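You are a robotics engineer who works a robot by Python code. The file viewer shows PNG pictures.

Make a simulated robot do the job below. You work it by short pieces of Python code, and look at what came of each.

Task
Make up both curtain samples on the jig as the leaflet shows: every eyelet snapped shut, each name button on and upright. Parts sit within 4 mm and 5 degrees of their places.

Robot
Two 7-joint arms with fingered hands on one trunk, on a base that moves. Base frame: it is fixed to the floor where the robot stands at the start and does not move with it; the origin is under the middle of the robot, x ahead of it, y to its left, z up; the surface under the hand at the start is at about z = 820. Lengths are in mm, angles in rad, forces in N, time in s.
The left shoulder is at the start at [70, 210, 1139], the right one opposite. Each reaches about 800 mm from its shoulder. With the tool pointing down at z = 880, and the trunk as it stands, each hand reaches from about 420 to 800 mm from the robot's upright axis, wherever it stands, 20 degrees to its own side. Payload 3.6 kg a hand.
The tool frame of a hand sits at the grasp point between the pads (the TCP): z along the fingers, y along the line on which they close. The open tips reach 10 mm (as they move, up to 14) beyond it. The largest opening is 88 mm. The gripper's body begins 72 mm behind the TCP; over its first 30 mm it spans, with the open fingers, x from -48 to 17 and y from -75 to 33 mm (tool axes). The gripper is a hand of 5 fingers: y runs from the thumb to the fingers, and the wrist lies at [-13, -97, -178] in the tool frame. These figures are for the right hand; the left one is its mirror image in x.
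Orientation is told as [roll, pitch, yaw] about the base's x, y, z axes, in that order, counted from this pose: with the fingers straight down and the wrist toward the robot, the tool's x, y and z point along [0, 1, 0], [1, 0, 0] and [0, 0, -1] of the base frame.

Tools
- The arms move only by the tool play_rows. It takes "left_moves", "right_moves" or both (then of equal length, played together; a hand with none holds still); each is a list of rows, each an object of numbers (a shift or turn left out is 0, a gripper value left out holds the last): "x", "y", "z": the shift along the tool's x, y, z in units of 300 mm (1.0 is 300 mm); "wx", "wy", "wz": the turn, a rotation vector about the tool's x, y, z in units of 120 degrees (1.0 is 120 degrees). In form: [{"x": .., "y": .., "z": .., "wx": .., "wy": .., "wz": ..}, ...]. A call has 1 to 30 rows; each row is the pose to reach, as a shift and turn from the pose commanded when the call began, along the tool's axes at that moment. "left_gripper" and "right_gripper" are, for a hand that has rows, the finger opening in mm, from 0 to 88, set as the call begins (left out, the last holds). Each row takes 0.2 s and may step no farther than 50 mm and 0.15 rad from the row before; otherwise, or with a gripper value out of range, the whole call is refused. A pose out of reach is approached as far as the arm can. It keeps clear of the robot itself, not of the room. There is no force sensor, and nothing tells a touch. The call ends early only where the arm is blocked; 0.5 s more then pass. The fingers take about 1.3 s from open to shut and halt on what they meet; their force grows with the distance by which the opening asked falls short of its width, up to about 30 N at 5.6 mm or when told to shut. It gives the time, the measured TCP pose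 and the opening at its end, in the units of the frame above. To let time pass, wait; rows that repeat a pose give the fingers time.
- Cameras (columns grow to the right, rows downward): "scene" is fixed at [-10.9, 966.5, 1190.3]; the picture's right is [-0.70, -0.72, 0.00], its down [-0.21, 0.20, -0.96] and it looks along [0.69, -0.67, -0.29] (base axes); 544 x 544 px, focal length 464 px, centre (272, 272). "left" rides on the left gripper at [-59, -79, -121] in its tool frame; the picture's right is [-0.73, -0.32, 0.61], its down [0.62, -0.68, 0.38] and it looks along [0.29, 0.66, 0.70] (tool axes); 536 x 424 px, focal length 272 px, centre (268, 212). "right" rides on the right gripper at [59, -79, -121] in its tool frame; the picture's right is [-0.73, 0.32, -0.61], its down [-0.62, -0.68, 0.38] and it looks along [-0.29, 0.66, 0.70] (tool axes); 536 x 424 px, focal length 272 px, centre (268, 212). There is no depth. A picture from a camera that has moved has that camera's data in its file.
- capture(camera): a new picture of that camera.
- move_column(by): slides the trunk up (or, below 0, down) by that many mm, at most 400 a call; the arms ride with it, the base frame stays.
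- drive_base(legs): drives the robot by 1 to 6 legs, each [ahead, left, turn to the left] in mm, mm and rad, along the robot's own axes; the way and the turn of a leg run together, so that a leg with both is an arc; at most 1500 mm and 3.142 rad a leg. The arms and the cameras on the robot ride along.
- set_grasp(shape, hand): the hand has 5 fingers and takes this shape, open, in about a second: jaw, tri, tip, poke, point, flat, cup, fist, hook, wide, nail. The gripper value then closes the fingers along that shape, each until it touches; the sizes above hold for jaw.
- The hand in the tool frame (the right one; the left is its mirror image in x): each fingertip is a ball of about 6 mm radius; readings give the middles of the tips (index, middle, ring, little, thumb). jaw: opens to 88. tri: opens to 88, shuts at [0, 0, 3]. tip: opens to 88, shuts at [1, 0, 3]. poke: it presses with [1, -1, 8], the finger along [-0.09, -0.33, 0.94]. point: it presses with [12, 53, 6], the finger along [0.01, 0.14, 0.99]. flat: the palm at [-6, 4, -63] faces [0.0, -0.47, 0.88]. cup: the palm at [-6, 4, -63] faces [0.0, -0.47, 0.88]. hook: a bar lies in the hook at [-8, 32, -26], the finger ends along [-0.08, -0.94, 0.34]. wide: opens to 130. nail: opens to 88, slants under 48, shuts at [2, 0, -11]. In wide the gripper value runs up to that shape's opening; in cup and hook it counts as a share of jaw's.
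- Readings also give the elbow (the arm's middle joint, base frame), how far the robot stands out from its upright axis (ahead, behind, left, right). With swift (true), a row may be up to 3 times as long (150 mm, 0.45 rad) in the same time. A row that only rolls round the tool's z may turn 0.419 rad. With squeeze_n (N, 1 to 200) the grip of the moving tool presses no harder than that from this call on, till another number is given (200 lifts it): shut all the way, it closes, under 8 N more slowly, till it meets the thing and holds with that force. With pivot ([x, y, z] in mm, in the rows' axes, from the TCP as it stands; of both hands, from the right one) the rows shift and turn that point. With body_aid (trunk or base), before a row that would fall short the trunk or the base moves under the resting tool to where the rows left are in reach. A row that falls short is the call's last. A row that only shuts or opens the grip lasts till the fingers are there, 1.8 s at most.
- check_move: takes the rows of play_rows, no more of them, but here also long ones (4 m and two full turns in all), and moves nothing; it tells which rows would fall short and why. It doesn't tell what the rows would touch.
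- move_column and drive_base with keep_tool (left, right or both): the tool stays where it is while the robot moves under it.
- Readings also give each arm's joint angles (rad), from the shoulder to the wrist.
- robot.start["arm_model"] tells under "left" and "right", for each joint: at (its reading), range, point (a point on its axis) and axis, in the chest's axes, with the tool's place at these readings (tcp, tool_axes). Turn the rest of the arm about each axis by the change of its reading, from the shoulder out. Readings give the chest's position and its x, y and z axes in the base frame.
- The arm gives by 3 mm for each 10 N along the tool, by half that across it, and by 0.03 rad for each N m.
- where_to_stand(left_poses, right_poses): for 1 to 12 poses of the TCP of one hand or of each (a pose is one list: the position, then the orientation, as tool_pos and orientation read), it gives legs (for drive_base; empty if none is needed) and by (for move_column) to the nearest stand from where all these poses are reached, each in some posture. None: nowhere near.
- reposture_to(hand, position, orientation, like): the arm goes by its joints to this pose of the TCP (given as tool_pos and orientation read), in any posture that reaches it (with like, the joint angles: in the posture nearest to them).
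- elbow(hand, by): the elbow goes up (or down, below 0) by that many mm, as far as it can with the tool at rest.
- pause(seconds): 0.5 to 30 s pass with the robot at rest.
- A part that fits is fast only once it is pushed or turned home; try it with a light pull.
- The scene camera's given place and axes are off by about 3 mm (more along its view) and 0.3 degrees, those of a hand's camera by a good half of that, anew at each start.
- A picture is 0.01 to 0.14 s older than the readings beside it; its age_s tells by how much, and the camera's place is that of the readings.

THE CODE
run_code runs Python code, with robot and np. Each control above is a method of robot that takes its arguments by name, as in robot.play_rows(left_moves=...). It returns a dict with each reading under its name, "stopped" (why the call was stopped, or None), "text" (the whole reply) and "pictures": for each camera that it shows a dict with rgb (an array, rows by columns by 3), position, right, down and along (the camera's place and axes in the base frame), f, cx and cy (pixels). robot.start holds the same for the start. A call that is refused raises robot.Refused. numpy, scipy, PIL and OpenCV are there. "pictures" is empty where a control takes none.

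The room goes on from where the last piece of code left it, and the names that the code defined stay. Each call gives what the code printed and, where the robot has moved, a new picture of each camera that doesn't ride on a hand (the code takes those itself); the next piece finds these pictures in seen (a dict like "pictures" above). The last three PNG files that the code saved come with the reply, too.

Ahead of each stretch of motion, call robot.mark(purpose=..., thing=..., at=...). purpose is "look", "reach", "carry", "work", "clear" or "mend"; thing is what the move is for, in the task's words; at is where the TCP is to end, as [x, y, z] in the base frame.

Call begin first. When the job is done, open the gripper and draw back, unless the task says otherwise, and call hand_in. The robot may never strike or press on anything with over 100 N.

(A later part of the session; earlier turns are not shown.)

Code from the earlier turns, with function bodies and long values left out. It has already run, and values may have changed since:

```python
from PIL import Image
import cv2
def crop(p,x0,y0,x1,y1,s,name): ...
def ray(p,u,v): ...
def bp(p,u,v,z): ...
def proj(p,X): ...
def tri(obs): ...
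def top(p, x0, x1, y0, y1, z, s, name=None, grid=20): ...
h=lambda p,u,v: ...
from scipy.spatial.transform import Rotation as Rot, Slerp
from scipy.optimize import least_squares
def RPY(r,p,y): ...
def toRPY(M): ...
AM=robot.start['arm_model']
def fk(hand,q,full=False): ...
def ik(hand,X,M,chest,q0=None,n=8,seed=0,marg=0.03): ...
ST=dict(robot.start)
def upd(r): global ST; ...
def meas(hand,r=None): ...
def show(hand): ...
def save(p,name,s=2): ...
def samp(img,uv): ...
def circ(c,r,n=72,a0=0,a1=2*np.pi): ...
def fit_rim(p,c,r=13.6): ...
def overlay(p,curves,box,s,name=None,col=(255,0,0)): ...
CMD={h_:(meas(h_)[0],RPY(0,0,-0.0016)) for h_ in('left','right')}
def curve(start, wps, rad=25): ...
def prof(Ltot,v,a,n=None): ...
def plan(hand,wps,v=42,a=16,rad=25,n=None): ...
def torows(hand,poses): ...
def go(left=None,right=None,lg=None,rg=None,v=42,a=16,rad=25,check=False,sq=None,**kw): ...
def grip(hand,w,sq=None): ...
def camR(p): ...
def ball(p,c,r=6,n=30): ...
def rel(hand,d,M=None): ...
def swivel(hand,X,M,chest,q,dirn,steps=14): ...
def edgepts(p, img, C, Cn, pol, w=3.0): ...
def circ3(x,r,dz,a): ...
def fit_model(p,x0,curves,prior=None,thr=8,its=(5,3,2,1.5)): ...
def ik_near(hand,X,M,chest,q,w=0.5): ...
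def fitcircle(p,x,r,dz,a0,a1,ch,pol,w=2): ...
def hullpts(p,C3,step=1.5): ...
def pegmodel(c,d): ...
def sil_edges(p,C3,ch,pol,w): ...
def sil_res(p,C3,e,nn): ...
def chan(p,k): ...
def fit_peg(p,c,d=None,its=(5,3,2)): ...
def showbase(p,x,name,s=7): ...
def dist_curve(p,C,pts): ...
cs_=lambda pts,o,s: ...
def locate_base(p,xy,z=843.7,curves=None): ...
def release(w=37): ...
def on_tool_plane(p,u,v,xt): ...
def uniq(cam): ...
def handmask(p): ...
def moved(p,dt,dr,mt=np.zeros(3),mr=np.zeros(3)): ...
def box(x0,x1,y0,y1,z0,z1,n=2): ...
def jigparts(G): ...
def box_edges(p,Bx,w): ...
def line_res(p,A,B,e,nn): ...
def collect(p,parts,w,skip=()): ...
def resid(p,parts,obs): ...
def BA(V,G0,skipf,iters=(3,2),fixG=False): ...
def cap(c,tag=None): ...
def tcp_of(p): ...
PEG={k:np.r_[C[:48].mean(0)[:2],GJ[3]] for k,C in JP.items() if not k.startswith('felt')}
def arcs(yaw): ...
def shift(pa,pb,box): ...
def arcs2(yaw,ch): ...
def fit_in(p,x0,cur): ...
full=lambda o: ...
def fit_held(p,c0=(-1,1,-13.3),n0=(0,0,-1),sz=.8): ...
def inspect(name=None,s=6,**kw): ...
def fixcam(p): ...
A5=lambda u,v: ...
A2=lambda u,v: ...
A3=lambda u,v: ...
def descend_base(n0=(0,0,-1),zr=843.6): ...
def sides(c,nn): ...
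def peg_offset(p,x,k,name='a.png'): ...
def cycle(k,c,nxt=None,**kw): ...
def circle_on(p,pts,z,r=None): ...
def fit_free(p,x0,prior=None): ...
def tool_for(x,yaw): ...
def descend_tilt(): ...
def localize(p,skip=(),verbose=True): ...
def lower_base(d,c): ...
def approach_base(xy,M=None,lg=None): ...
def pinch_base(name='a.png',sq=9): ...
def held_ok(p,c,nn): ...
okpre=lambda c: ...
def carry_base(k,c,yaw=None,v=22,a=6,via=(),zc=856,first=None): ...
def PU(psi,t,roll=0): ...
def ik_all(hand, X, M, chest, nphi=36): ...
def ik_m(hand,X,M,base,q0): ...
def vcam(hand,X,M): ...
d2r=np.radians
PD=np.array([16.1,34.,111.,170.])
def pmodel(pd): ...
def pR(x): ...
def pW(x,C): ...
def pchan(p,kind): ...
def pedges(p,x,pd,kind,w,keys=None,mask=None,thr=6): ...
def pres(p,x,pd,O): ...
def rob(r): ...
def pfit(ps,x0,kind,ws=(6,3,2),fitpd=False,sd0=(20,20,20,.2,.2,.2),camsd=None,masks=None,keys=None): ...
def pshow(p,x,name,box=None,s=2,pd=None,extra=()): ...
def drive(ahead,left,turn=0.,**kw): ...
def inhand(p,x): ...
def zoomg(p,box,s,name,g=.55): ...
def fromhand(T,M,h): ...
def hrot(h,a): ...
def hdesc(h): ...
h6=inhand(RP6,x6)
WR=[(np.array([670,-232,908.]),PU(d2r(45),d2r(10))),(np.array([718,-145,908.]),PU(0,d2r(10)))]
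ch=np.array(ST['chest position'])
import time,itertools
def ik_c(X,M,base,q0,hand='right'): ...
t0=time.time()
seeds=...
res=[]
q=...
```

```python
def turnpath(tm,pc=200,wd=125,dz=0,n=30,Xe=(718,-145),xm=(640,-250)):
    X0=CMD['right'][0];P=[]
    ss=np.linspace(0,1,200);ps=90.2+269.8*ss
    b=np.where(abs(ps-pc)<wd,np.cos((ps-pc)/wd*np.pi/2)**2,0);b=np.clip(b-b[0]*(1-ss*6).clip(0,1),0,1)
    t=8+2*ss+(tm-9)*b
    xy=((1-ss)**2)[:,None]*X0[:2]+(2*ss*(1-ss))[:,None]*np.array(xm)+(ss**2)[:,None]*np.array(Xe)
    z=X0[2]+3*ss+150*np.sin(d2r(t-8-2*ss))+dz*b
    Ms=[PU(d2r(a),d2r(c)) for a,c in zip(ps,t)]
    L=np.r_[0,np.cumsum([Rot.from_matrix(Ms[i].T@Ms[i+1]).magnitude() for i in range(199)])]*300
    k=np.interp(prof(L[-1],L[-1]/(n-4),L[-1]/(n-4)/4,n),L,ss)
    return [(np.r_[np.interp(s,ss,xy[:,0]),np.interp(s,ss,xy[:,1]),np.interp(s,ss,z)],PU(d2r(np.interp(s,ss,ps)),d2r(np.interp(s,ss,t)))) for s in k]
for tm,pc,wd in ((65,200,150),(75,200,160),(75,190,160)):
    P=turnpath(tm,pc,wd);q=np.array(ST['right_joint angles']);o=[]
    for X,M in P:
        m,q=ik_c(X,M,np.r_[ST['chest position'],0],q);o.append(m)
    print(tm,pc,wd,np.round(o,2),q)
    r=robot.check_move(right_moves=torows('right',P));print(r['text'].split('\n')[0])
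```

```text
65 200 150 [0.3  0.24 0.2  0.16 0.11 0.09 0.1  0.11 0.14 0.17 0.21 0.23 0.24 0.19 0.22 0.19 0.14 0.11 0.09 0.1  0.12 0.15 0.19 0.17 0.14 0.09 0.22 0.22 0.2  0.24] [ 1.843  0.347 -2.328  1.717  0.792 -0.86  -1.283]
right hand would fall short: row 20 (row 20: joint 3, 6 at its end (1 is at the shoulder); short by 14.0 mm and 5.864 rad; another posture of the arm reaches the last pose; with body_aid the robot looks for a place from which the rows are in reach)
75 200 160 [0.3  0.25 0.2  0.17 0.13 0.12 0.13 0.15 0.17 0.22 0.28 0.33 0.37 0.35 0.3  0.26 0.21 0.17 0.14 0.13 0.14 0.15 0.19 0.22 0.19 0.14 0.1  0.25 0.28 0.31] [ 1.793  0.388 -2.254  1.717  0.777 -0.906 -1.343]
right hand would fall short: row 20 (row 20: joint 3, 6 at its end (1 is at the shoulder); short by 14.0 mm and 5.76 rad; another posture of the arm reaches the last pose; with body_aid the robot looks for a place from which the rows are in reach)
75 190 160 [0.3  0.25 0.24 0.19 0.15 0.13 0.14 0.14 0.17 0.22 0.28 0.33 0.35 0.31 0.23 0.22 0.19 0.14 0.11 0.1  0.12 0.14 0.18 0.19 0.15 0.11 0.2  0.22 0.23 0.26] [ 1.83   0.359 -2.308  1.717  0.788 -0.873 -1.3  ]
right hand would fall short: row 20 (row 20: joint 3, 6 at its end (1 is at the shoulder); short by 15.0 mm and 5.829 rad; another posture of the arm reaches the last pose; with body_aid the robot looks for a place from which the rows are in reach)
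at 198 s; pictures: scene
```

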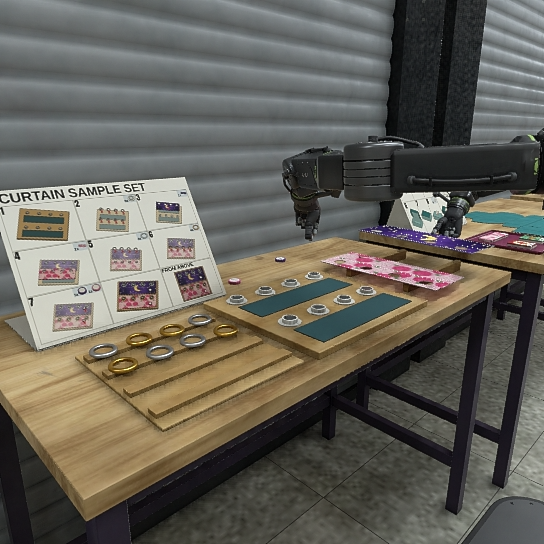

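```python
def torows(hand,poses):
    Xc,Mc=CMD[hand];out=[];wp=np.zeros(3)
    for X,M in poses:
        d=Mc.T@(X-Xc)/300;w=Rot.from_matrix(Mc.T@M).as_rotvec();a=np.linalg.norm(w)
        if a>1e-6:
            w2=w-w/a*2*np.pi
            if np.linalg.norm(w2-wp)<np.linalg.norm(w-wp):w=w2
        wp=w
        out.append(dict(zip(['x','y','z','wx','wy','wz'],[float(k) for k in np.r_[d,w/(2*np.pi/3)]])))
    return out
for tm,pc,wd in ((65,200,150),(75,200,160)):
    P=turnpath(tm,pc,wd);r=robot.check_move(right_moves=torows('right',P));print(r['text'].split('\n')[0])
for bz in (1150,1230,1300):
    print('trunk',bz)
    for tm,pc,wd in ((35,200,170),(50,200,170),(65,200,170)):
      for xm in ((640,-250),(700,-280),(580,-200)):
        P=turnpath(tm,pc,wd,xm=xm);q=np.array(ST['right_joint angles']);o=[]
        for X,M in P[::2]:
            m,q=ik_c(X,M,np.r_[90,-40,bz,0],q);o.append(m)
        print('  ',tm,xm,np.round(o,2))
    for nm,X,ps_,b,sd in (('purple',(636,235,862),0,(10,340),[1.6,.4,-2.1,1.6,.7,-1,-1.4]),('pink',(476,235,862),0,(-30,340),[1.6,.4,-2.1,1.6,.7,-1,-1.4]),('pinkB',(476,235,862),0,(-30,340),[1.6,.4,-2.1,1.6,-2.4,1,1.7]),('rack',(619,-115,854),90,(90,130),[1.6,.9,-2.1,1.3,-.7,1,-1.5])):
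        print('  ',nm,[(round(m,2),np.round(q,2)) for m,q in [ik_c(X,PU(d2r(ps_),d2r(t)),np.r_[b,bz,0],np.array(sd)) for t in (12,26)]])
```

```text
every row is in reach
every row is in reach
trunk 1150
   35 (640, -250) [ 0.29  0.19  0.03 -0.07 -0.16 -0.19 -0.18 -0.16 -0.1   0.    0.09  0.18  0.2   0.2   0.22]
   35 (700, -280) [ 0.29  0.17  0.   -0.16 -0.26 -0.3  -0.3  -0.27 -0.19 -0.04  0.08  0.19  0.2   0.2   0.27]
   35 (580, -200) [ 0.3   0.19  0.07  0.   -0.05 -0.07 -0.07 -0.06 -0.01  0.03  0.1   0.14  0.21  0.23  0.21]
   50 (640, -250) [0.3  0.19 0.09 0.05 0.05 0.08 0.09 0.08 0.05 0.06 0.12 0.19 0.21 0.22 0.24]
   50 (700, -280) [0.29 0.19 0.06 0.01 0.   0.03 0.04 0.01 0.   0.01 0.1  0.2  0.22 0.33 0.27]
   50 (580, -200) [0.3  0.22 0.12 0.09 0.09 0.12 0.14 0.12 0.1  0.09 0.13 0.19 0.22 0.3  0.29]
   65 (640, -250) [0.3  0.2  0.13 0.11 0.15 0.2  0.23 0.14 0.17 0.11 0.14 0.19 0.23 0.21 0.25]
   65 (700, -280) [0.3  0.21 0.1  0.09 0.13 0.19 0.21 0.2  0.11 0.06 0.11 0.19 0.24 0.3  0.24]
   65 (580, -200) [0.3  0.19 0.15 0.13 0.17 0.21 0.26 0.19 0.19 0.15 0.16 0.19 0.23 0.23 0.24]
   purple [(np.float64(0.46), array([ 1.59,  0.43, -2.11,  1.64,  0.7 , -0.95, -1.44])), (np.float64(0.48), array([ 1.64,  0.4 , -2.08,  1.52,  1.15, -0.93, -1.78]))]
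   pink [(np.float64(0.16), array([ 1.6 ,  0.52, -2.17,  2.11,  0.51, -1.25, -1.17])), (np.float64(0.27), array([ 1.65,  0.55, -2.09,  2.04,  0.89, -1.14, -1.41]))]
   pinkB [(np.float64(0.17), array([ 1.61,  0.52, -2.17,  2.11, -2.63,  1.25,  1.98])), (np.float64(0.29), array([ 1.68,  0.53, -2.12,  2.04, -2.24,  1.12,  1.75]))]
   rack [(np.float64(0.42), array([ 1.53,  0.95, -2.08,  1.29, -0.59,  0.99, -1.73])), (np.float64(0.45), array([ 1.64,  0.95, -2.12,  1.42, -0.92,  0.95, -1.41]))]
trunk 1230
   35 (640, -250) [ 0.33  0.23  0.09  0.01 -0.03 -0.05 -0.05 -0.04  0.    0.05  0.13  0.2   0.21  0.22  0.21]
   35 (700, -280) [ 0.33  0.21  0.04 -0.06 -0.15 -0.19 -0.19 -0.17 -0.11  0.    0.12  0.19  0.22  0.2   0.34]
   35 (580, -200) [0.33 0.25 0.14 0.08 0.04 0.03 0.03 0.03 0.04 0.08 0.13 0.14 0.23 0.21 0.22]
   50 (640, -250) [0.33 0.24 0.18 0.15 0.15 0.18 0.18 0.17 0.14 0.13 0.17 0.22 0.25 0.22 0.2 ]
   50 (700, -280) [0.33 0.22 0.14 0.12 0.11 0.13 0.14 0.11 0.08 0.09 0.16 0.23 0.19 0.25 0.25]
   50 (580, -200) [0.34 0.26 0.21 0.18 0.18 0.21 0.21 0.2  0.17 0.16 0.18 0.2  0.23 0.19 0.21]
   65 (640, -250) [0.34 0.25 0.2  0.19 0.22 0.27 0.31 0.23 0.21 0.2  0.19 0.24 0.23 0.19 0.24]
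   65 (700, -280) [0.34 0.24 0.18 0.19 0.2  0.26 0.29 0.19 0.2  0.16 0.18 0.24 0.23 0.21 0.21]
   65 (580, -200) [0.34 0.27 0.22 0.22 0.23 0.28 0.32 0.25 0.13 0.18 0.2  0.23 0.22 0.21 0.23]
   purple [(np.float64(0.43), array([ 1.41,  0.36, -2.13,  1.47,  0.54, -0.87, -1.37])), (np.float64(0.45), array([ 1.47,  0.34, -2.12,  1.37,  1.03, -0.83, -1.73]))]
   pink [(np.float64(0.22), array([ 1.39,  0.48, -2.19,  1.93,  0.33, -1.2 , -1.13])), (np.float64(0.35), array([ 1.47,  0.49, -2.14,  1.89,  0.71, -1.07, -1.35]))]
   pinkB [(np.float64(0.09), array([ 1.51,  0.38, -2.35,  1.93, -2.77,  1.14,  2.17])), (np.float64(0.35), array([ 1.47,  0.49, -2.14,  1.89, -2.43,  1.06,  1.79]))]
   rack [(np.float64(0.45), array([ 1.3 ,  0.84, -2.01,  1.07, -0.52,  0.96, -1.89])), (np.float64(0.45), array([ 1.44,  0.85, -2.11,  1.26, -0.85,  0.85, -1.56]))]
trunk 1300
   35 (640, -250) [ 0.3   0.22  0.09  0.03 -0.01 -0.02 -0.02 -0.01  0.01  0.08  0.17  0.23  0.21  0.21  0.19]
   35 (700, -280) [ 0.3   0.19  0.   -0.07 -0.15 -0.18 -0.18 -0.17 -0.13 -0.04  0.16  0.2   0.11  0.21  0.24]
   35 (580, -200) [0.31 0.24 0.16 0.13 0.09 0.08 0.08 0.07 0.07 0.1  0.16 0.21 0.22 0.23 0.26]
   50 (640, -250) [0.31 0.25 0.21 0.2  0.2  0.22 0.22 0.21 0.18 0.17 0.2  0.24 0.21 0.23 0.27]
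   50 (700, -280) [0.31 0.23 0.18 0.18 0.18 0.19 0.2  0.18 0.13 0.14 0.21 0.23 0.16 0.21 0.23]
   50 (580, -200) [0.31 0.28 0.2  0.22 0.2  0.24 0.28 0.24 0.2  0.2  0.2  0.24 0.23 0.23 0.2 ]
   65 (640, -250) [0.31 0.28 0.22 0.25 0.28 0.34 0.38 0.31 0.21 0.21 0.22 0.26 0.27 0.21 0.22]
   65 (700, -280) [0.31 0.26 0.22 0.22 0.23 0.29 0.34 0.25 0.21 0.22 0.22 0.29 0.24 0.22 0.22]
   65 (580, -200) [0.31 0.3  0.25 0.25 0.27 0.31 0.37 0.32 0.22 0.14 0.23 0.25 0.26 0.27 0.28]
   purple [(np.float64(0.42), array([ 1.24,  0.28, -2.15,  1.24,  0.44, -0.77, -1.32])), (np.float64(0.42), array([ 1.32,  0.25, -2.14,  1.16,  0.97, -0.72, -1.73]))]
   pink [(np.float64(0.3), array([ 1.2 ,  0.43, -2.18,  1.72,  0.2 , -1.11, -1.1 ])), (np.float64(0.4), array([ 1.3 ,  0.43, -2.16,  1.7 ,  0.59, -0.98, -1.32]))]
   pinkB [(np.float64(0.0), array([ 1.4 ,  0.25, -2.48,  1.72, -2.86,  1.05,  2.33])), (np.float64(0.31), array([ 1.31,  0.43, -2.17,  1.7 , -2.55,  0.98,  1.82]))]
   rack [(np.float64(0.4), array([ 1.13,  0.66, -2.04,  0.74, -0.35,  1.01, -2.1 ])), (np.float64(0.52), array([ 1.24,  0.73, -2.04,  1.02, -0.77,  0.82, -1.72]))]
at 198 s; pictures: scene
```

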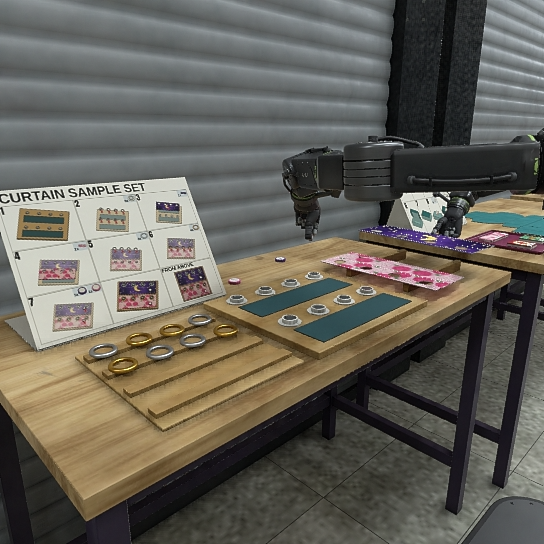

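```python
P=turnpath(66,200,170,xm=(580,-200))
rows=torows('right',P)
st=[Rot.from_matrix(P[i][1].T@P[i+1][1]).magnitude() for i in range(29)];print(np.round(st,2))
# lowest corner of the panel along the way, for a sag of 0..15 deg
cor=np.array([[34,170,0],[34,-170,0],[-111,170,0],[-111,-170,0.]])
print([int(min(pW(fromhand(X,M,hrot(h6,-d2r(s))),cor)[:,2].min() for s in(0,15))) for X,M in P])
r=robot.check_move(right_moves=rows);print(r['text'].split('\n')[0])
if 'every row' in r['text']:
    robot.mark(purpose='carry',thing='purple curtain panel',at=[636,235,862])
    r=upd(robot.play_rows(right_moves=rows,swift=True));CMD['right']=P[-1];show('right');print(r['text'][:200],ST['right_fingertips'])
    pr=cap('right');RP7=pr;save(pr,'r.png',2)
```

```text
[0.08 0.13 0.18 0.2  0.2  0.2  0.2  0.2  0.2  0.2  0.2  0.2  0.2  0.2  0.2  0.2  0.2  0.2  0.2  0.2  0.2  0.2  0.2  0.2  0.2  0.18 0.13 0.08 0.03]
[872, 873, 875, 878, 883, 887, 892, 896, 899, 902, 904, 905, 906, 906, 905, 903, 900, 897, 893, 890, 886, 883, 880, 877, 874, 873, 871, 871, 871, 870]
every row is in reach
right [716.7, -143.8, 909.7] [0.014, 1.387, -3.129] w 0.1 q [1.799, 0.414, -2.218, 1.733, 0.803, -0.929, -1.388] elb [442.6, -355.2, 1196.6] chest [89.8, -40.1, 1144.5] t 204.7
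clock: 204.7
left_tool_pos: [728.5, 122.1, 934.4]
left_orientation: [0.0, -0.002, -1.0]
left_grip_width: 46.6
left_shape: nail
left_fingertips: [[-0.8, 28.3, -10.0], [6.3, -2.3, -40.2], [20.9, -5.3, - [[6.6, 1.6, 2.8], [-8.0, 3.4, 3.2], [-20.7, -3.8, -54.8], [-30.7, -4.6, -60.2], [-0.9, -5.2, 1.9]]
at 205 s; pictures: scene, r.png
```

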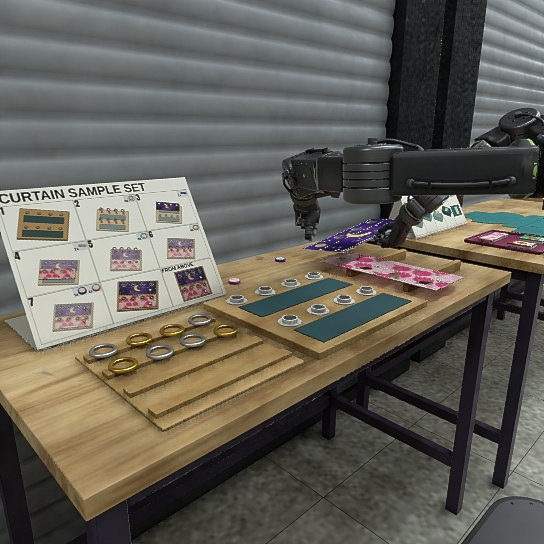

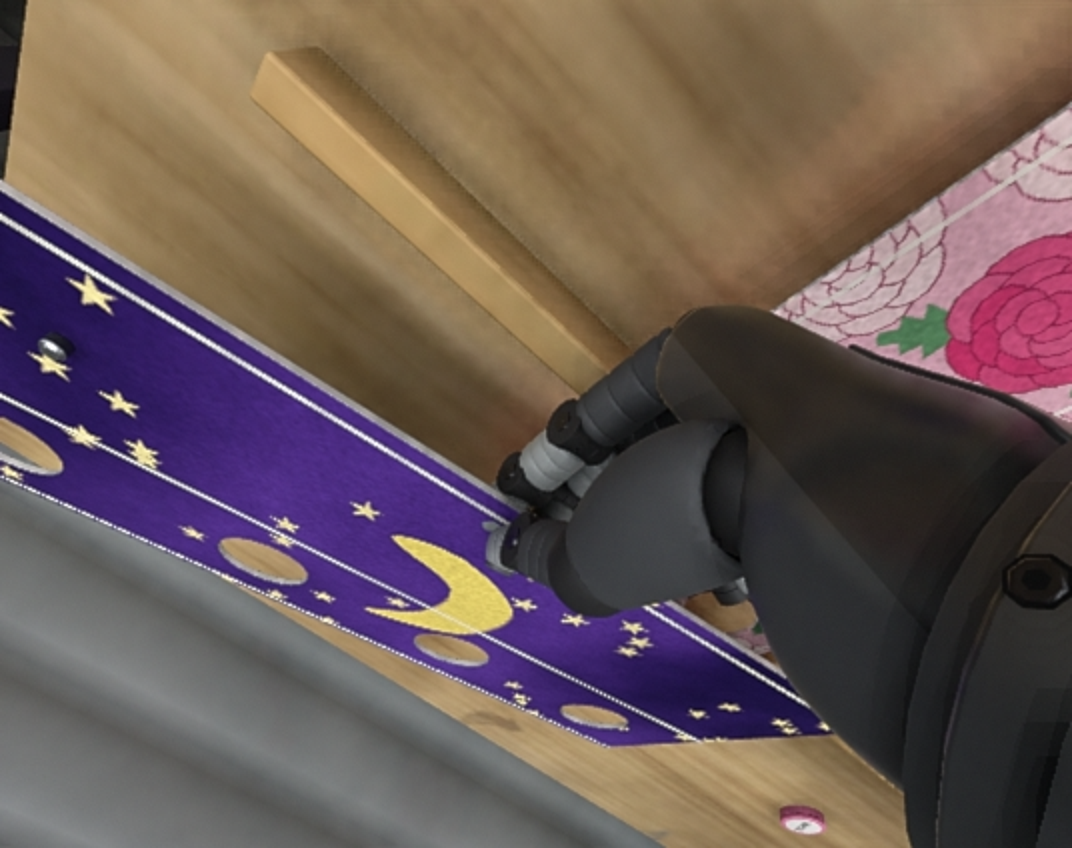

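```python
pl=cap('left');LP7=pl;save(pl,'l.png',2)
ps=cap('scene');crop(ps,280,190,500,320,5,'c.png')
# corner-based start: fit to hand-picked hole centres
def pnp(p,pts,x0):
    Cs=np.array([c for c,u in pts],float);U=np.array([u for c,u in pts],float)
    s=least_squares(lambda x:np.r_[(proj(p,pW(x,Cs))-U).ravel(),(x-x0)/np.r_[30,30,30,.5,.5,.5]],x0);return s.x
x0=fromhand(*tcp_of(RP7),h6)
x7=pnp(RP7,[((0,127.5,0),(297,358.5)),((0,42.5,0),(225.5,325)),((0,-42.5,0),(131.5,280.5)),((34,170,0),(304,373)),((-111,-42,0),(118,163))][:4],x0)
x7,_,c7=pfit([RP7],x7,'purple',ws=(12,8,5,3,2,1.5),camsd=[(.01,.0001)],sd0=(15,15,15,.2,.2,.1))
h7=inhand(RP7,x7);print(hdesc(h7));pshow(RP7,x7,'o.png');print(pW(x7,cor))
```

```text
purple pose [ 816.866 -143.583  899.184   -0.128    0.137   -0.002] sd [0.388 0.158 0.202 0.002 0.002 0.003] pd [ 16.1  34.  111.  170. ]
  cam [ 0. -0.  0.  0. -0.  0.] {'h1': (20, -0.1), 'h2': (5, -0.3), 'h3': (25, 0.1), 'h4': (13, 0.1), 'top': (34, -0.1), 'hem': (17, 0.0), 'L': (16, -0.1)}
pinch in plate [-96.1   0.1  -4. ], rel up-tilt 2.7 deg, yaw -0.10, roll -7.13
[[ 847.858   24.979  873.059]
 [ 853.234 -312.255  916.007]
 [ 704.221   25.215  892.892]
 [ 709.597 -312.019  935.84 ]]
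at 205 s; pictures: l.png, c.png, o.png
```

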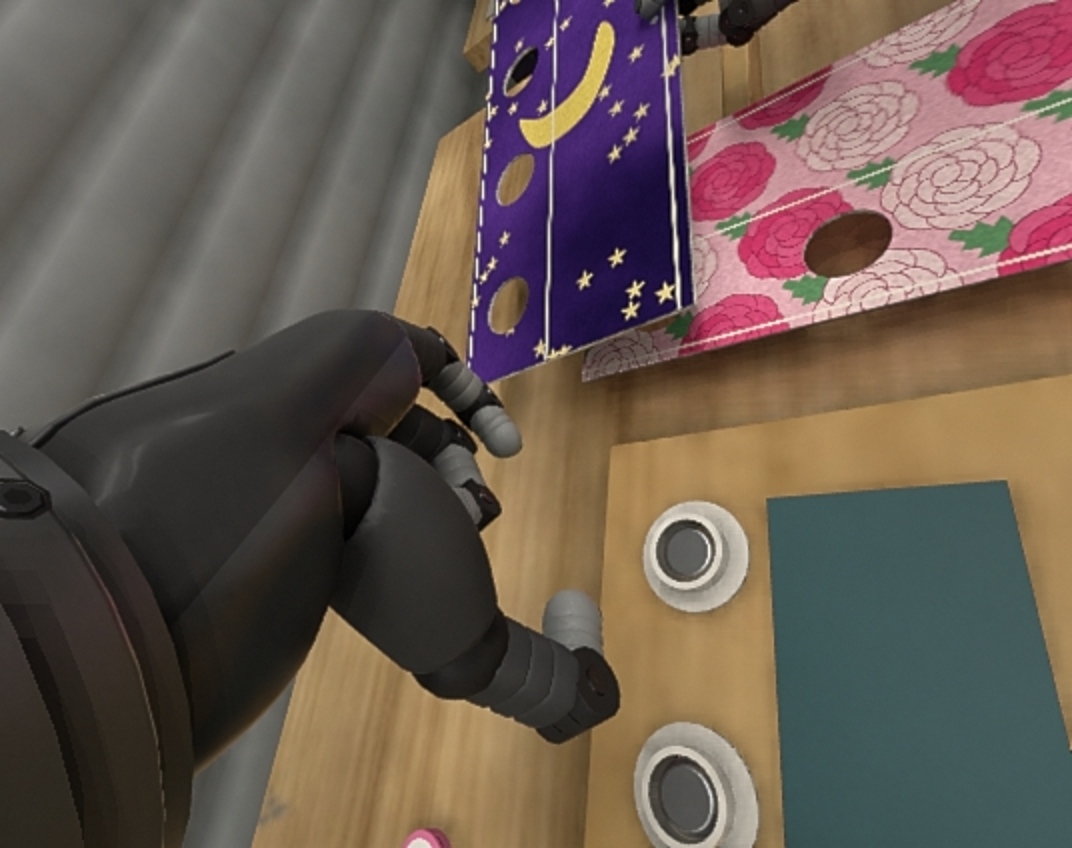

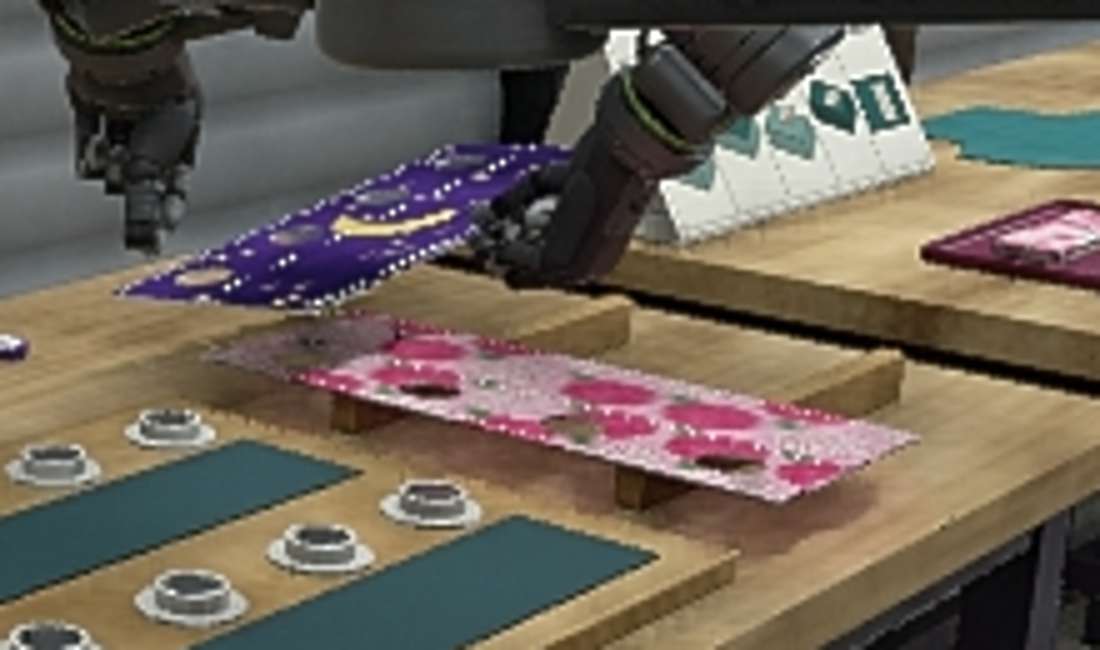

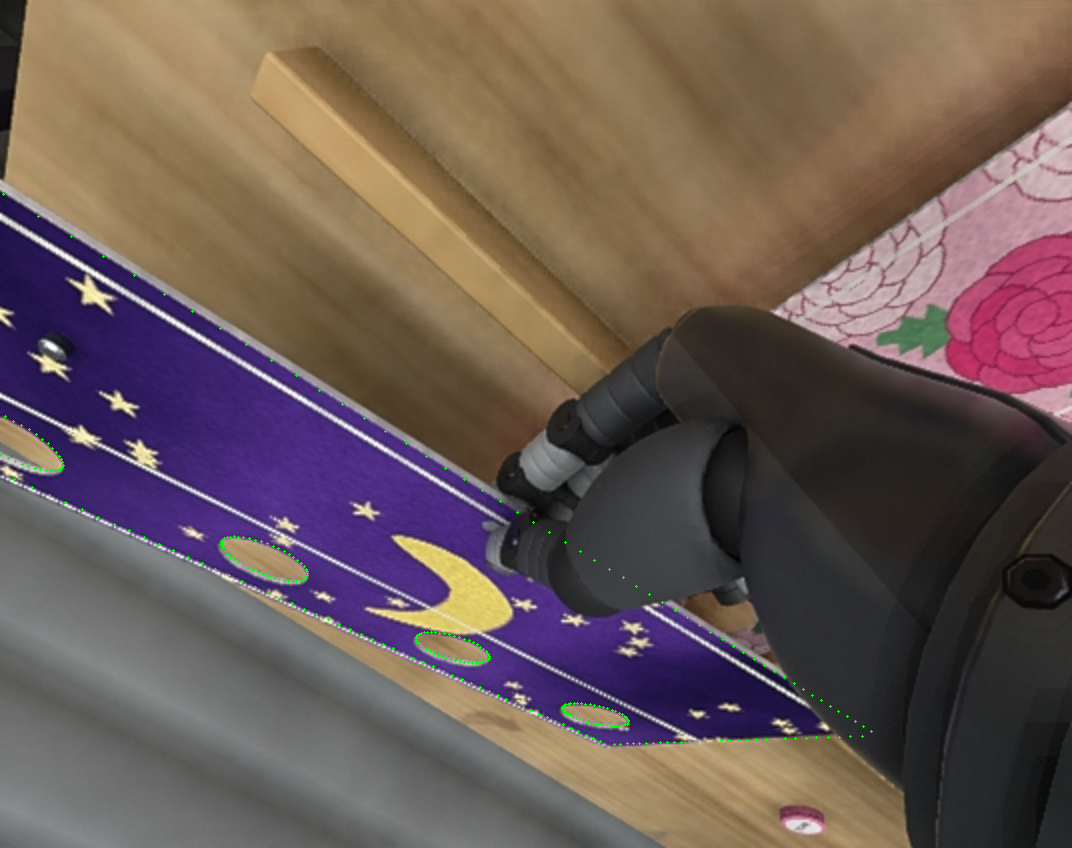

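```python
robot.mark(purpose='carry',thing='purple curtain panel',at=[636,235,862])
r=drive(-80,380)
print(ST['right_fingertips'])
RP8=cap('right');LP8=cap('left');save(RP8,'r.png',2);save(LP8,'l.png',2)
```

```text
left cmd [649.629 499.255 935.   ] meas [649.414 499.742 934.895]
right cmd [637.552 232.659 909.27 ] meas [637.265 233.254 910.775]
chest [10.2, 337.7, 1144.1] dyaw 3.368597205603819e-05 t 207.5
[[6.6, 1.6, 2.8], [-8.0, 3.4, 3.2], [-20.7, -3.8, -54.8], [-30.7, -4.6, -60.2], [-0.2, -5.1, 1.9]]
at 208 s; pictures: scene, r.png, l.png
```

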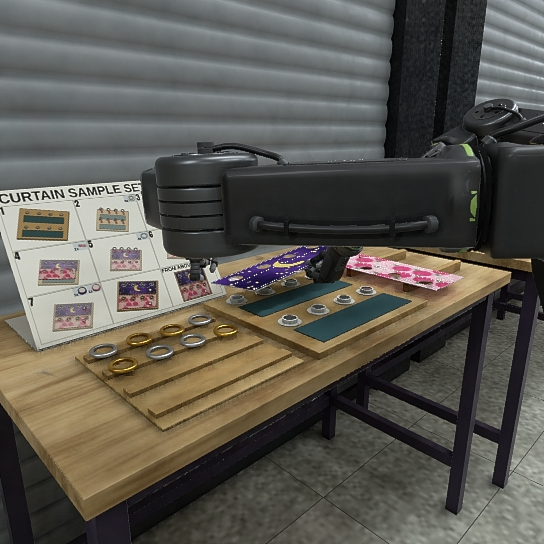

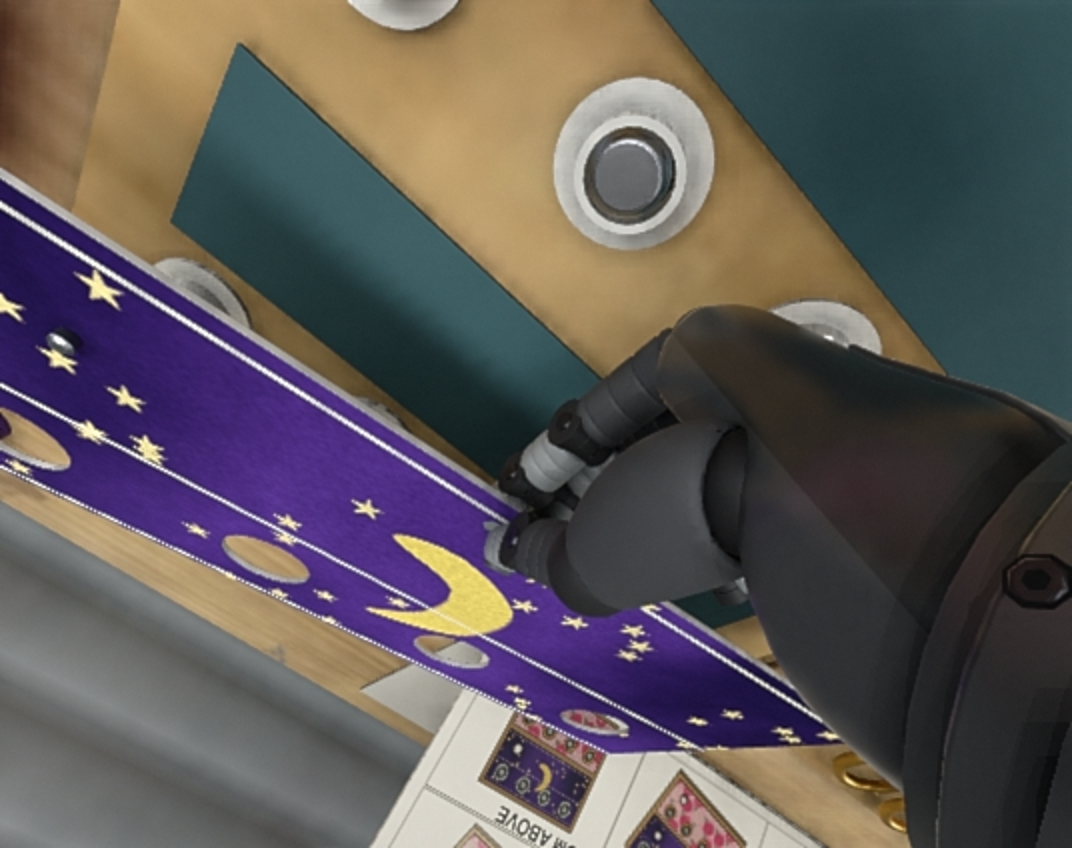

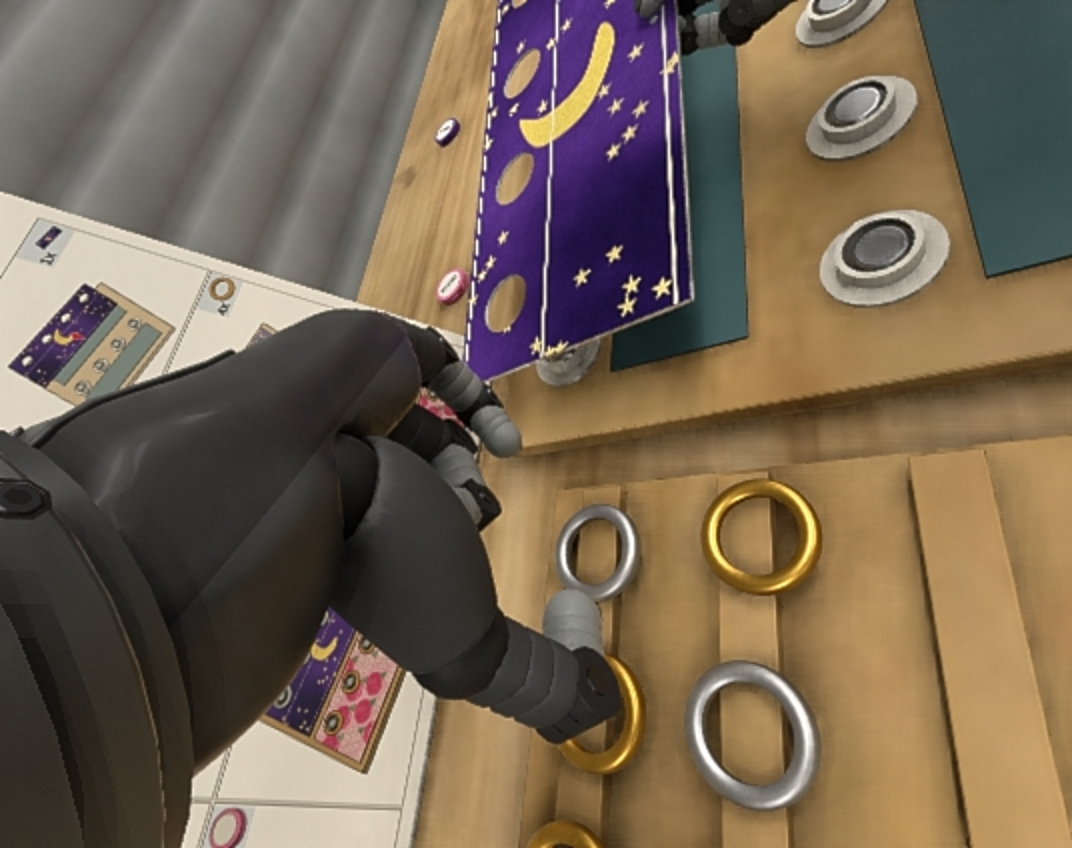

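```python
def pmask(p,xs,grow=5):
    m=handmask(p).copy()
    for x in xs:
        C=np.concatenate([pW(x,pmodel(PD)[k][0]) for k in('top','hem','L','R')]+[pW(x,cor)]);C=C[((C-p['position'])@p['along'])>15]
        u=np.clip(proj(p,C),-3000,3000).astype(np.int32);t=np.zeros_like(m);cv2.fillConvexPoly(t,cv2.convexHull(u),1);m|=cv2.dilate(t,np.ones((2*grow+1,)*2,np.uint8))
    return m
def loc2(p,xs,**kw):
    q=dict(p);q['_mask']=pmask(p,xs);q=localize(q,**kw);q['_mask']=handmask(p);return q
PD=np.array([16.35,33.9,110.6,169.8])
x8=fromhand(*tcp_of(RP8),h7)
RP8l=loc2(RP8,[x8]);LP8l=loc2(LP8,[x8])
x8,_,c8=pfit([RP8l,LP8l],x8,'purple',ws=(5,3,2,1.5),camsd=[(.4,.001)]*2,sd0=(15,15,15,.2,.2,.1))
def inhand2(p,x):
    T,M=tcp_of(p);return M.T@(x[:3]-T),M.T@pR(x)
h8=inhand(RP8l,x8);print(hdesc(h8));print(pW(x8,cor));print(meas('right')[0],CMD['right'][0])
BAR=[circ3(np.r_[PEG[k][:2],845.7,0,0],15.4,0,np.radians(np.arange(0,360,10))) for k in PEG]
pshow(c8[0],x8,'o.png',extra=BAR[:4]);pshow(c8[1],x8,'o2.png',(200,0,536,240),3,extra=BAR[:5]);print(list(PEG))
```

```text
loc ['feltB', 'feltF'] 1 [ 2.736 -0.479 -1.74  -0.    -0.001 -0.003] sd [0.265 0.378 0.28 ] TCP [639.855 232.112 909.427]
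loc ['feltB', 'feltF'] 2 [ 0.863  0.037  0.19  -0.    -0.     0.   ] sd [0.44  0.406 0.481] TCP [650.117 499.367 935.716]
purple pose [739.207 232.667 900.022  -0.106   0.133  -0.002] sd [0.408 0.37  0.376 0.001 0.002 0.001] pd [ 16.354  33.899 110.6   169.8  ]
  cam [ 0.219  0.208  0.214  0.001 -0.001 -0.   ] {'h1': (27, -0.0), 'h2': (5, -0.1), 'h3': (28, 0.2), 'h4': (16, 0.1), 'top': (33, -0.5), 'hem': (18, 0.0), 'L': (17, -0.1)}
  cam [-0.222 -0.208 -0.213 -0.     0.001 -0.   ] {'h1': (46, -0.6), 'h2': (48, -0.4), 'h3': (46, -0.6), 'h4': (3, -0.5), 'top': (18, 0.1), 'hem': (26, 0.0), 'L': (19, -0.0)}
pinch in plate [-96.7  -0.3  -4.1], rel up-tilt 2.9 deg, yaw 0.13, roll -5.92
[[770.8   401.667 877.736]
 [775.013  63.557 913.287]
 [627.082 401.899 896.974]
 [631.295  63.789 932.525]]
[637.7 233.6 910.5] [637.552 232.659 909.27 ]
['F1', 'F2', 'F3', 'F4', 'B1', 'B2', 'B3', 'B4']
at 208 s; pictures: o.png, o2.png
```

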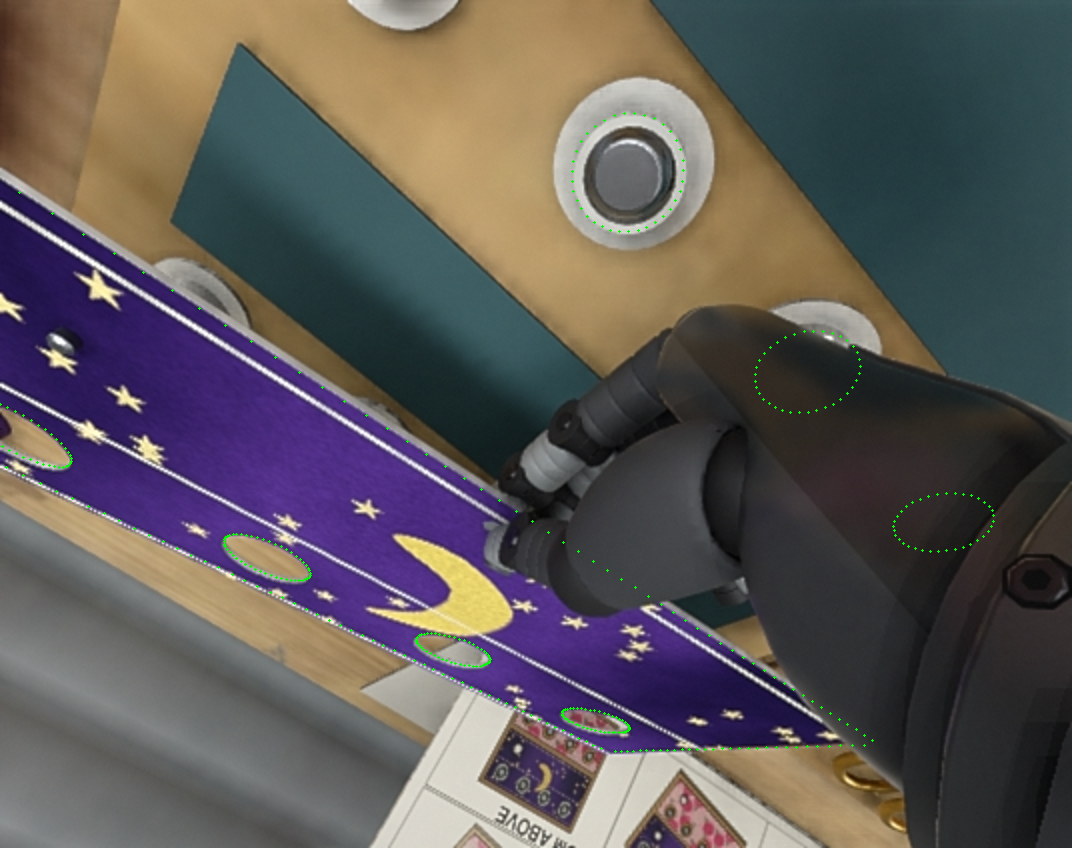

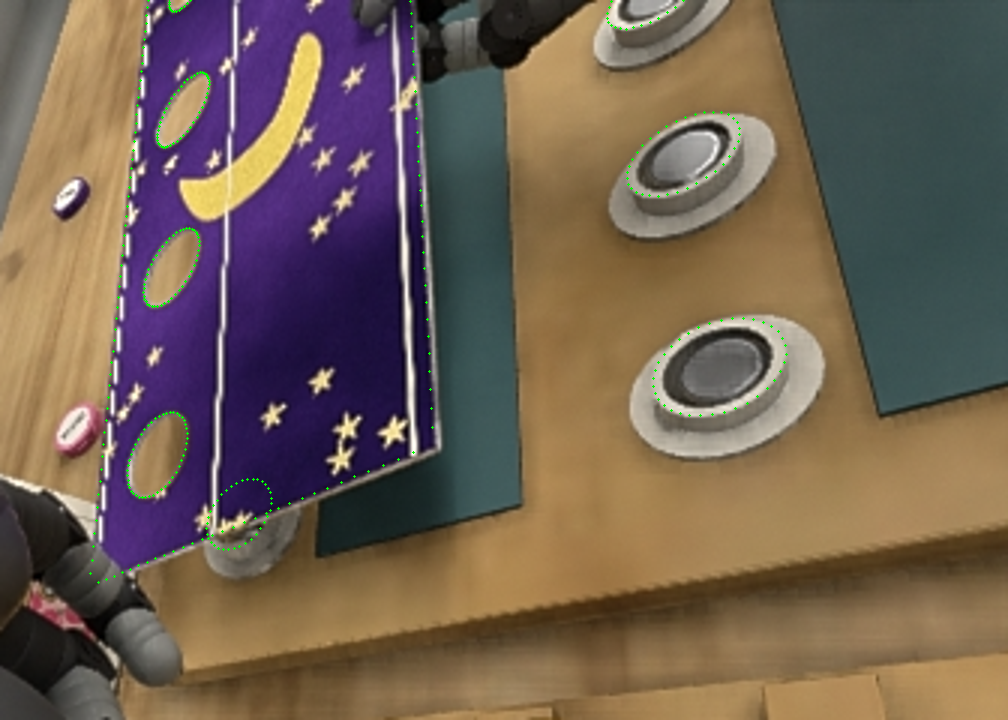

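```python
def platemove(xa,xd,hand='right'):
    Q=pR(xd)@pR(xa).T;X,M=CMD[hand];return (xd[:3]+Q@(X-xa[:3]),Q@M)
BC=np.mean([PEG['B%d'%i][:2] for i in (1,2,3,4)],0);FC=np.mean([PEG['F%d'%i][:2] for i in (1,2,3,4)],0);print(BC,FC)
xd=np.r_[BC+[1.5,0],854.5,0,d2r(13),.002]
w=platemove(x8,xd);print(w[0],w[1])
robot.mark(purpose='carry',thing='purple curtain panel',at=list(w[0]))
r=go(right=[w],v=14,a=5)
print(ST['right_fingertips'])
def look2(xg,kind,others=(),ws=(5,3,2,1.5),names=('o.png','o2.png'),boxes=((0,130,400,400),(200,0,420,240))):
    pr=cap('right');pl=cap('left');prl=loc2(pr,[xg]+list(others));pll=loc2(pl,[xg]+list(others))
    x,_,c=pfit([prl,pll],xg,kind,ws=ws,camsd=[(.4,.001)]*2,sd0=(8,8,8,.1,.1,.05))
    h=inhand(prl,x);print(hdesc(h))
    pshow(c[0],x,names[0],boxes[0],3,extra=BAR);pshow(c[1],x,names[1],boxes[1],4,extra=BAR)
    return x,c
x9,c9=look2(xd,'purple')
```

```text
[730.302 235.713] [569.983 235.331]
[631.462 235.798 873.237] [[-0.02  -0.272  0.962]
 [-0.994  0.105  0.009]
 [-0.103 -0.957 -0.273]]
right n 6 at [630.8 234.7 874.7] err [-0.7 -1.1  1.5] [-0.006 -0.001  0.005] w 0.1 t 209.1
[[6.6, 1.6, 2.8], [-8.0, 3.4, 3.2], [-20.7, -3.8, -54.8], [-30.7, -4.6, -60.2], [-0.2, -5.1, 1.9]]
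loc ['feltB'] 1 [ 0.316 -0.127  0.203 -0.    -0.    -0.   ] sd [0.576 0.387 0.486] TCP [631.242 235.307 874.673]
loc ['feltB', 'feltF'] 2 [ 0.485 -0.098  0.213 -0.001 -0.    -0.   ] sd [0.441 0.439 0.479] TCP [650.314 498.476 935.812]
purple pose [732.035 235.097 855.508  -0.003   0.212  -0.001] sd [0.391 0.371 0.387 0.001 0.001 0.001] pd [ 16.352  33.9   110.6   169.799]
  cam [ 0.642 -0.545  0.175  0.     0.    -0.001] {'h1': (39, -0.5), 'h2': (9, 0.2), 'h3': (48, -0.3), 'h4': (27, -0.2), 'top': (3, 0.0), 'hem': (19, 0.0), 'L': (19, -0.3)}
  cam [-0.642  0.547 -0.177  0.     0.    -0.   ] {'h1': (44, -0.1), 'h2': (48, -0.1), 'h3': (45, -0.2), 'h4': (48, -0.3), 'top': (22, -0.5), 'hem': (28, -0.1), 'L': (20, -0.3), 'R': (8, -0.0)}
pinch in plate [-99.6   0.2  -2.7], rel up-tilt 3.7 deg, yaw -0.18, roll -5.76
at 209 s; pictures: scene, o.png, o2.png
```

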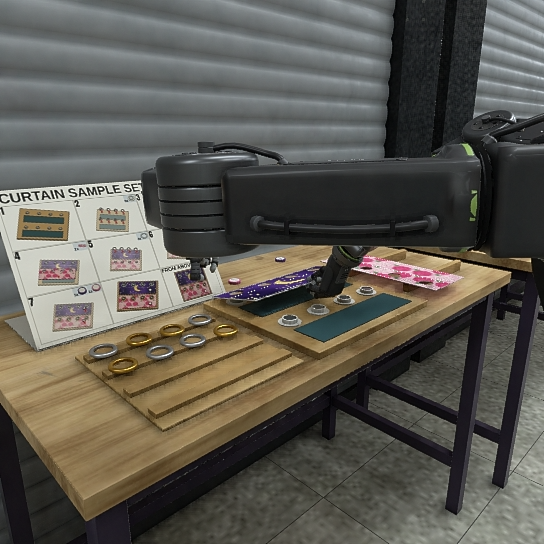

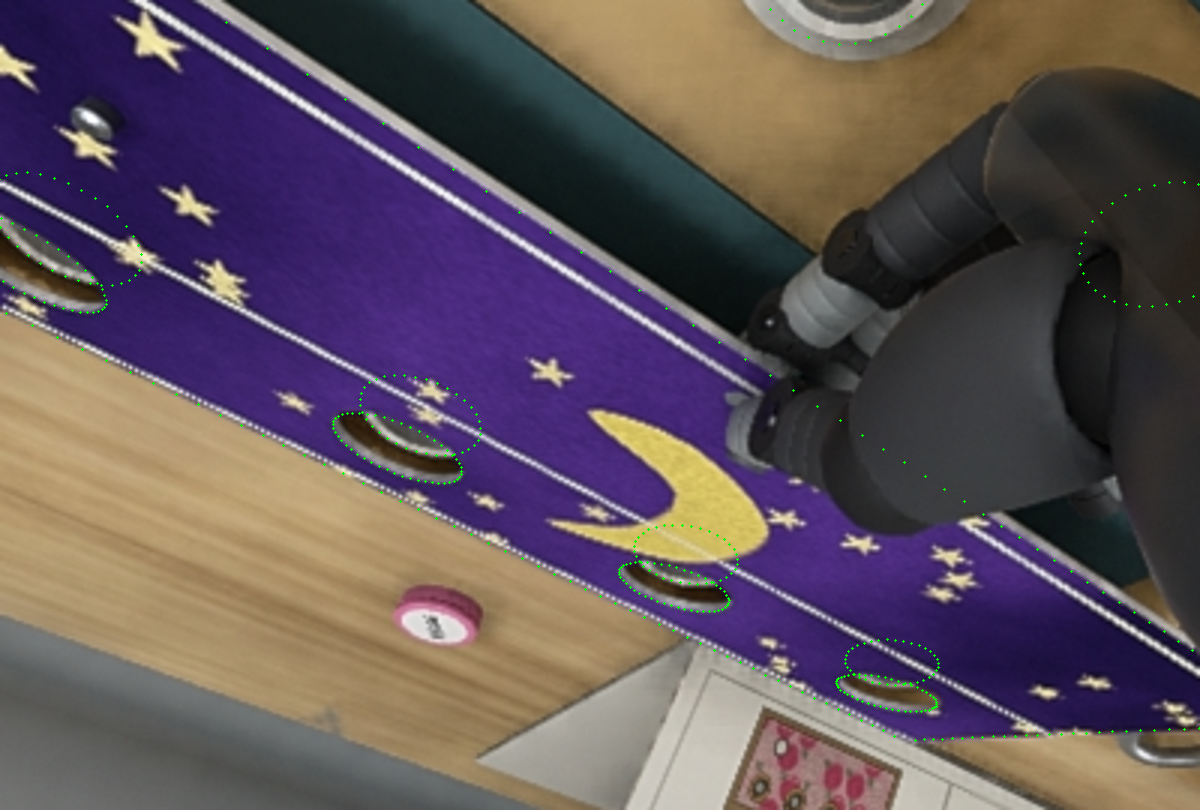

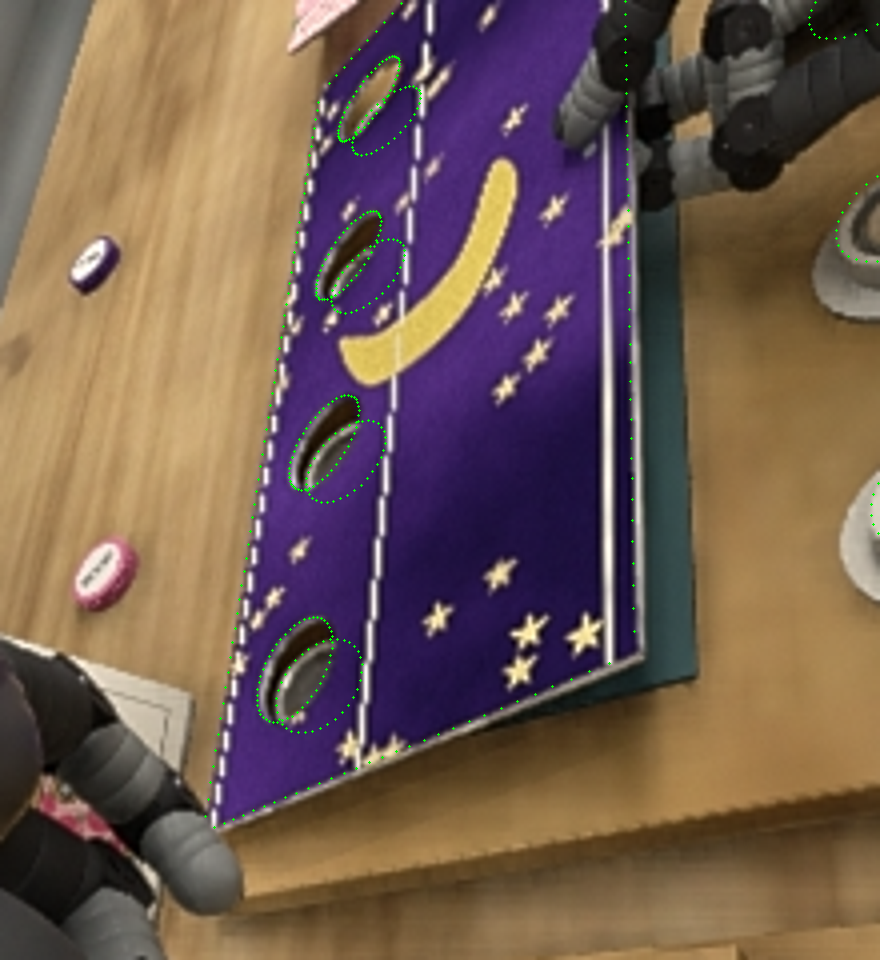

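```python
xd=np.r_[BC+[1.6,0],847.8,0,x9[4],.002]
xa=x9.copy();xa[1]-=.1
w=platemove(xa,xd);print(w[0]-CMD['right'][0])
r=go(right=[w],v=4,a=3)
print(ST['right_fingertips'])
x10,c10=look2(xd,'purple',boxes=((0,170,340,400),(240,0,380,230)))
def holes_zoom(cs,x,name,g=.7,R=26,s=6,over=True):
    rows=[]
    for p in cs:
        q=dict(p);q['rgb']=(255*(p['rgb']/255.)**g).astype(np.uint8);row=[]
        for u in(127.5,42.5,-42.5,-127.5):
            c=np.round(proj(p,pW(x,np.array([0,u,0.])))).astype(int)
            row.append(overlay(q,[C[::3] for C in BAR if ((C-p['position'])@p['along']).min()>20] if over else [],(c[0]-R,c[1]-R,c[0]+R,c[1]+R),s,None,(0,255,0)))
        rows.append(np.hstack(row))
    Image.fromarray(np.vstack(rows)).save(name)
holes_zoom(c10,x10,'h.png')
```

```text
[-0.135  0.457 -7.706]
right n 3 at [632.3 235.3 867.2] err [ 1.  -1.   1.7] [-0.001  0.    -0.   ] w 0.1 t 210.3
[[6.6, 1.6, 2.8], [-8.0, 3.4, 3.2], [-20.7, -3.8, -54.8], [-30.7, -4.6, -60.2], [-0.2, -5.1, 1.9]]
loc ['feltB'] 1 [ 1.15   0.397  0.021  0.001 -0.001 -0.001] sd [0.365 0.384 0.439] TCP [632.502 235.653 867.311]
loc ['feltB', 'feltF'] 2 [ 0.391 -0.311  0.167 -0.001 -0.001  0.   ] sd [0.447 0.498 0.482] TCP [650.184 498.133 935.824]
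purple pose [732.472 235.515 847.529   0.008   0.22    0.003] sd [0.395 0.373 0.386 0.001 0.002 0.001] pd [ 16.352  33.9   110.6   169.799]
  cam [ 0.325 -0.65   0.004  0.001  0.    -0.002] {'h1': (35, -0.3), 'h2': (7, -0.0), 'h3': (32, -0.3), 'h4': (18, -0.0), 'top': (5, 0.2), 'hem': (19, 0.0), 'L': (18, -0.3)}
  cam [-0.327  0.65  -0.003 -0.    -0.     0.001] {'h1': (42, -0.3), 'h2': (47, -0.3), 'h3': (44, -0.2), 'h4': (41, -0.2), 'top': (19, -0.7), 'hem': (28, -0.1), 'L': (19, -0.4), 'R': (11, 0.0)}
pinch in plate [-98.9   0.5  -2.6], rel up-tilt 3.4 deg, yaw -0.10, roll -5.71
at 210 s; pictures: scene, o.png, o2.png, h.png
```

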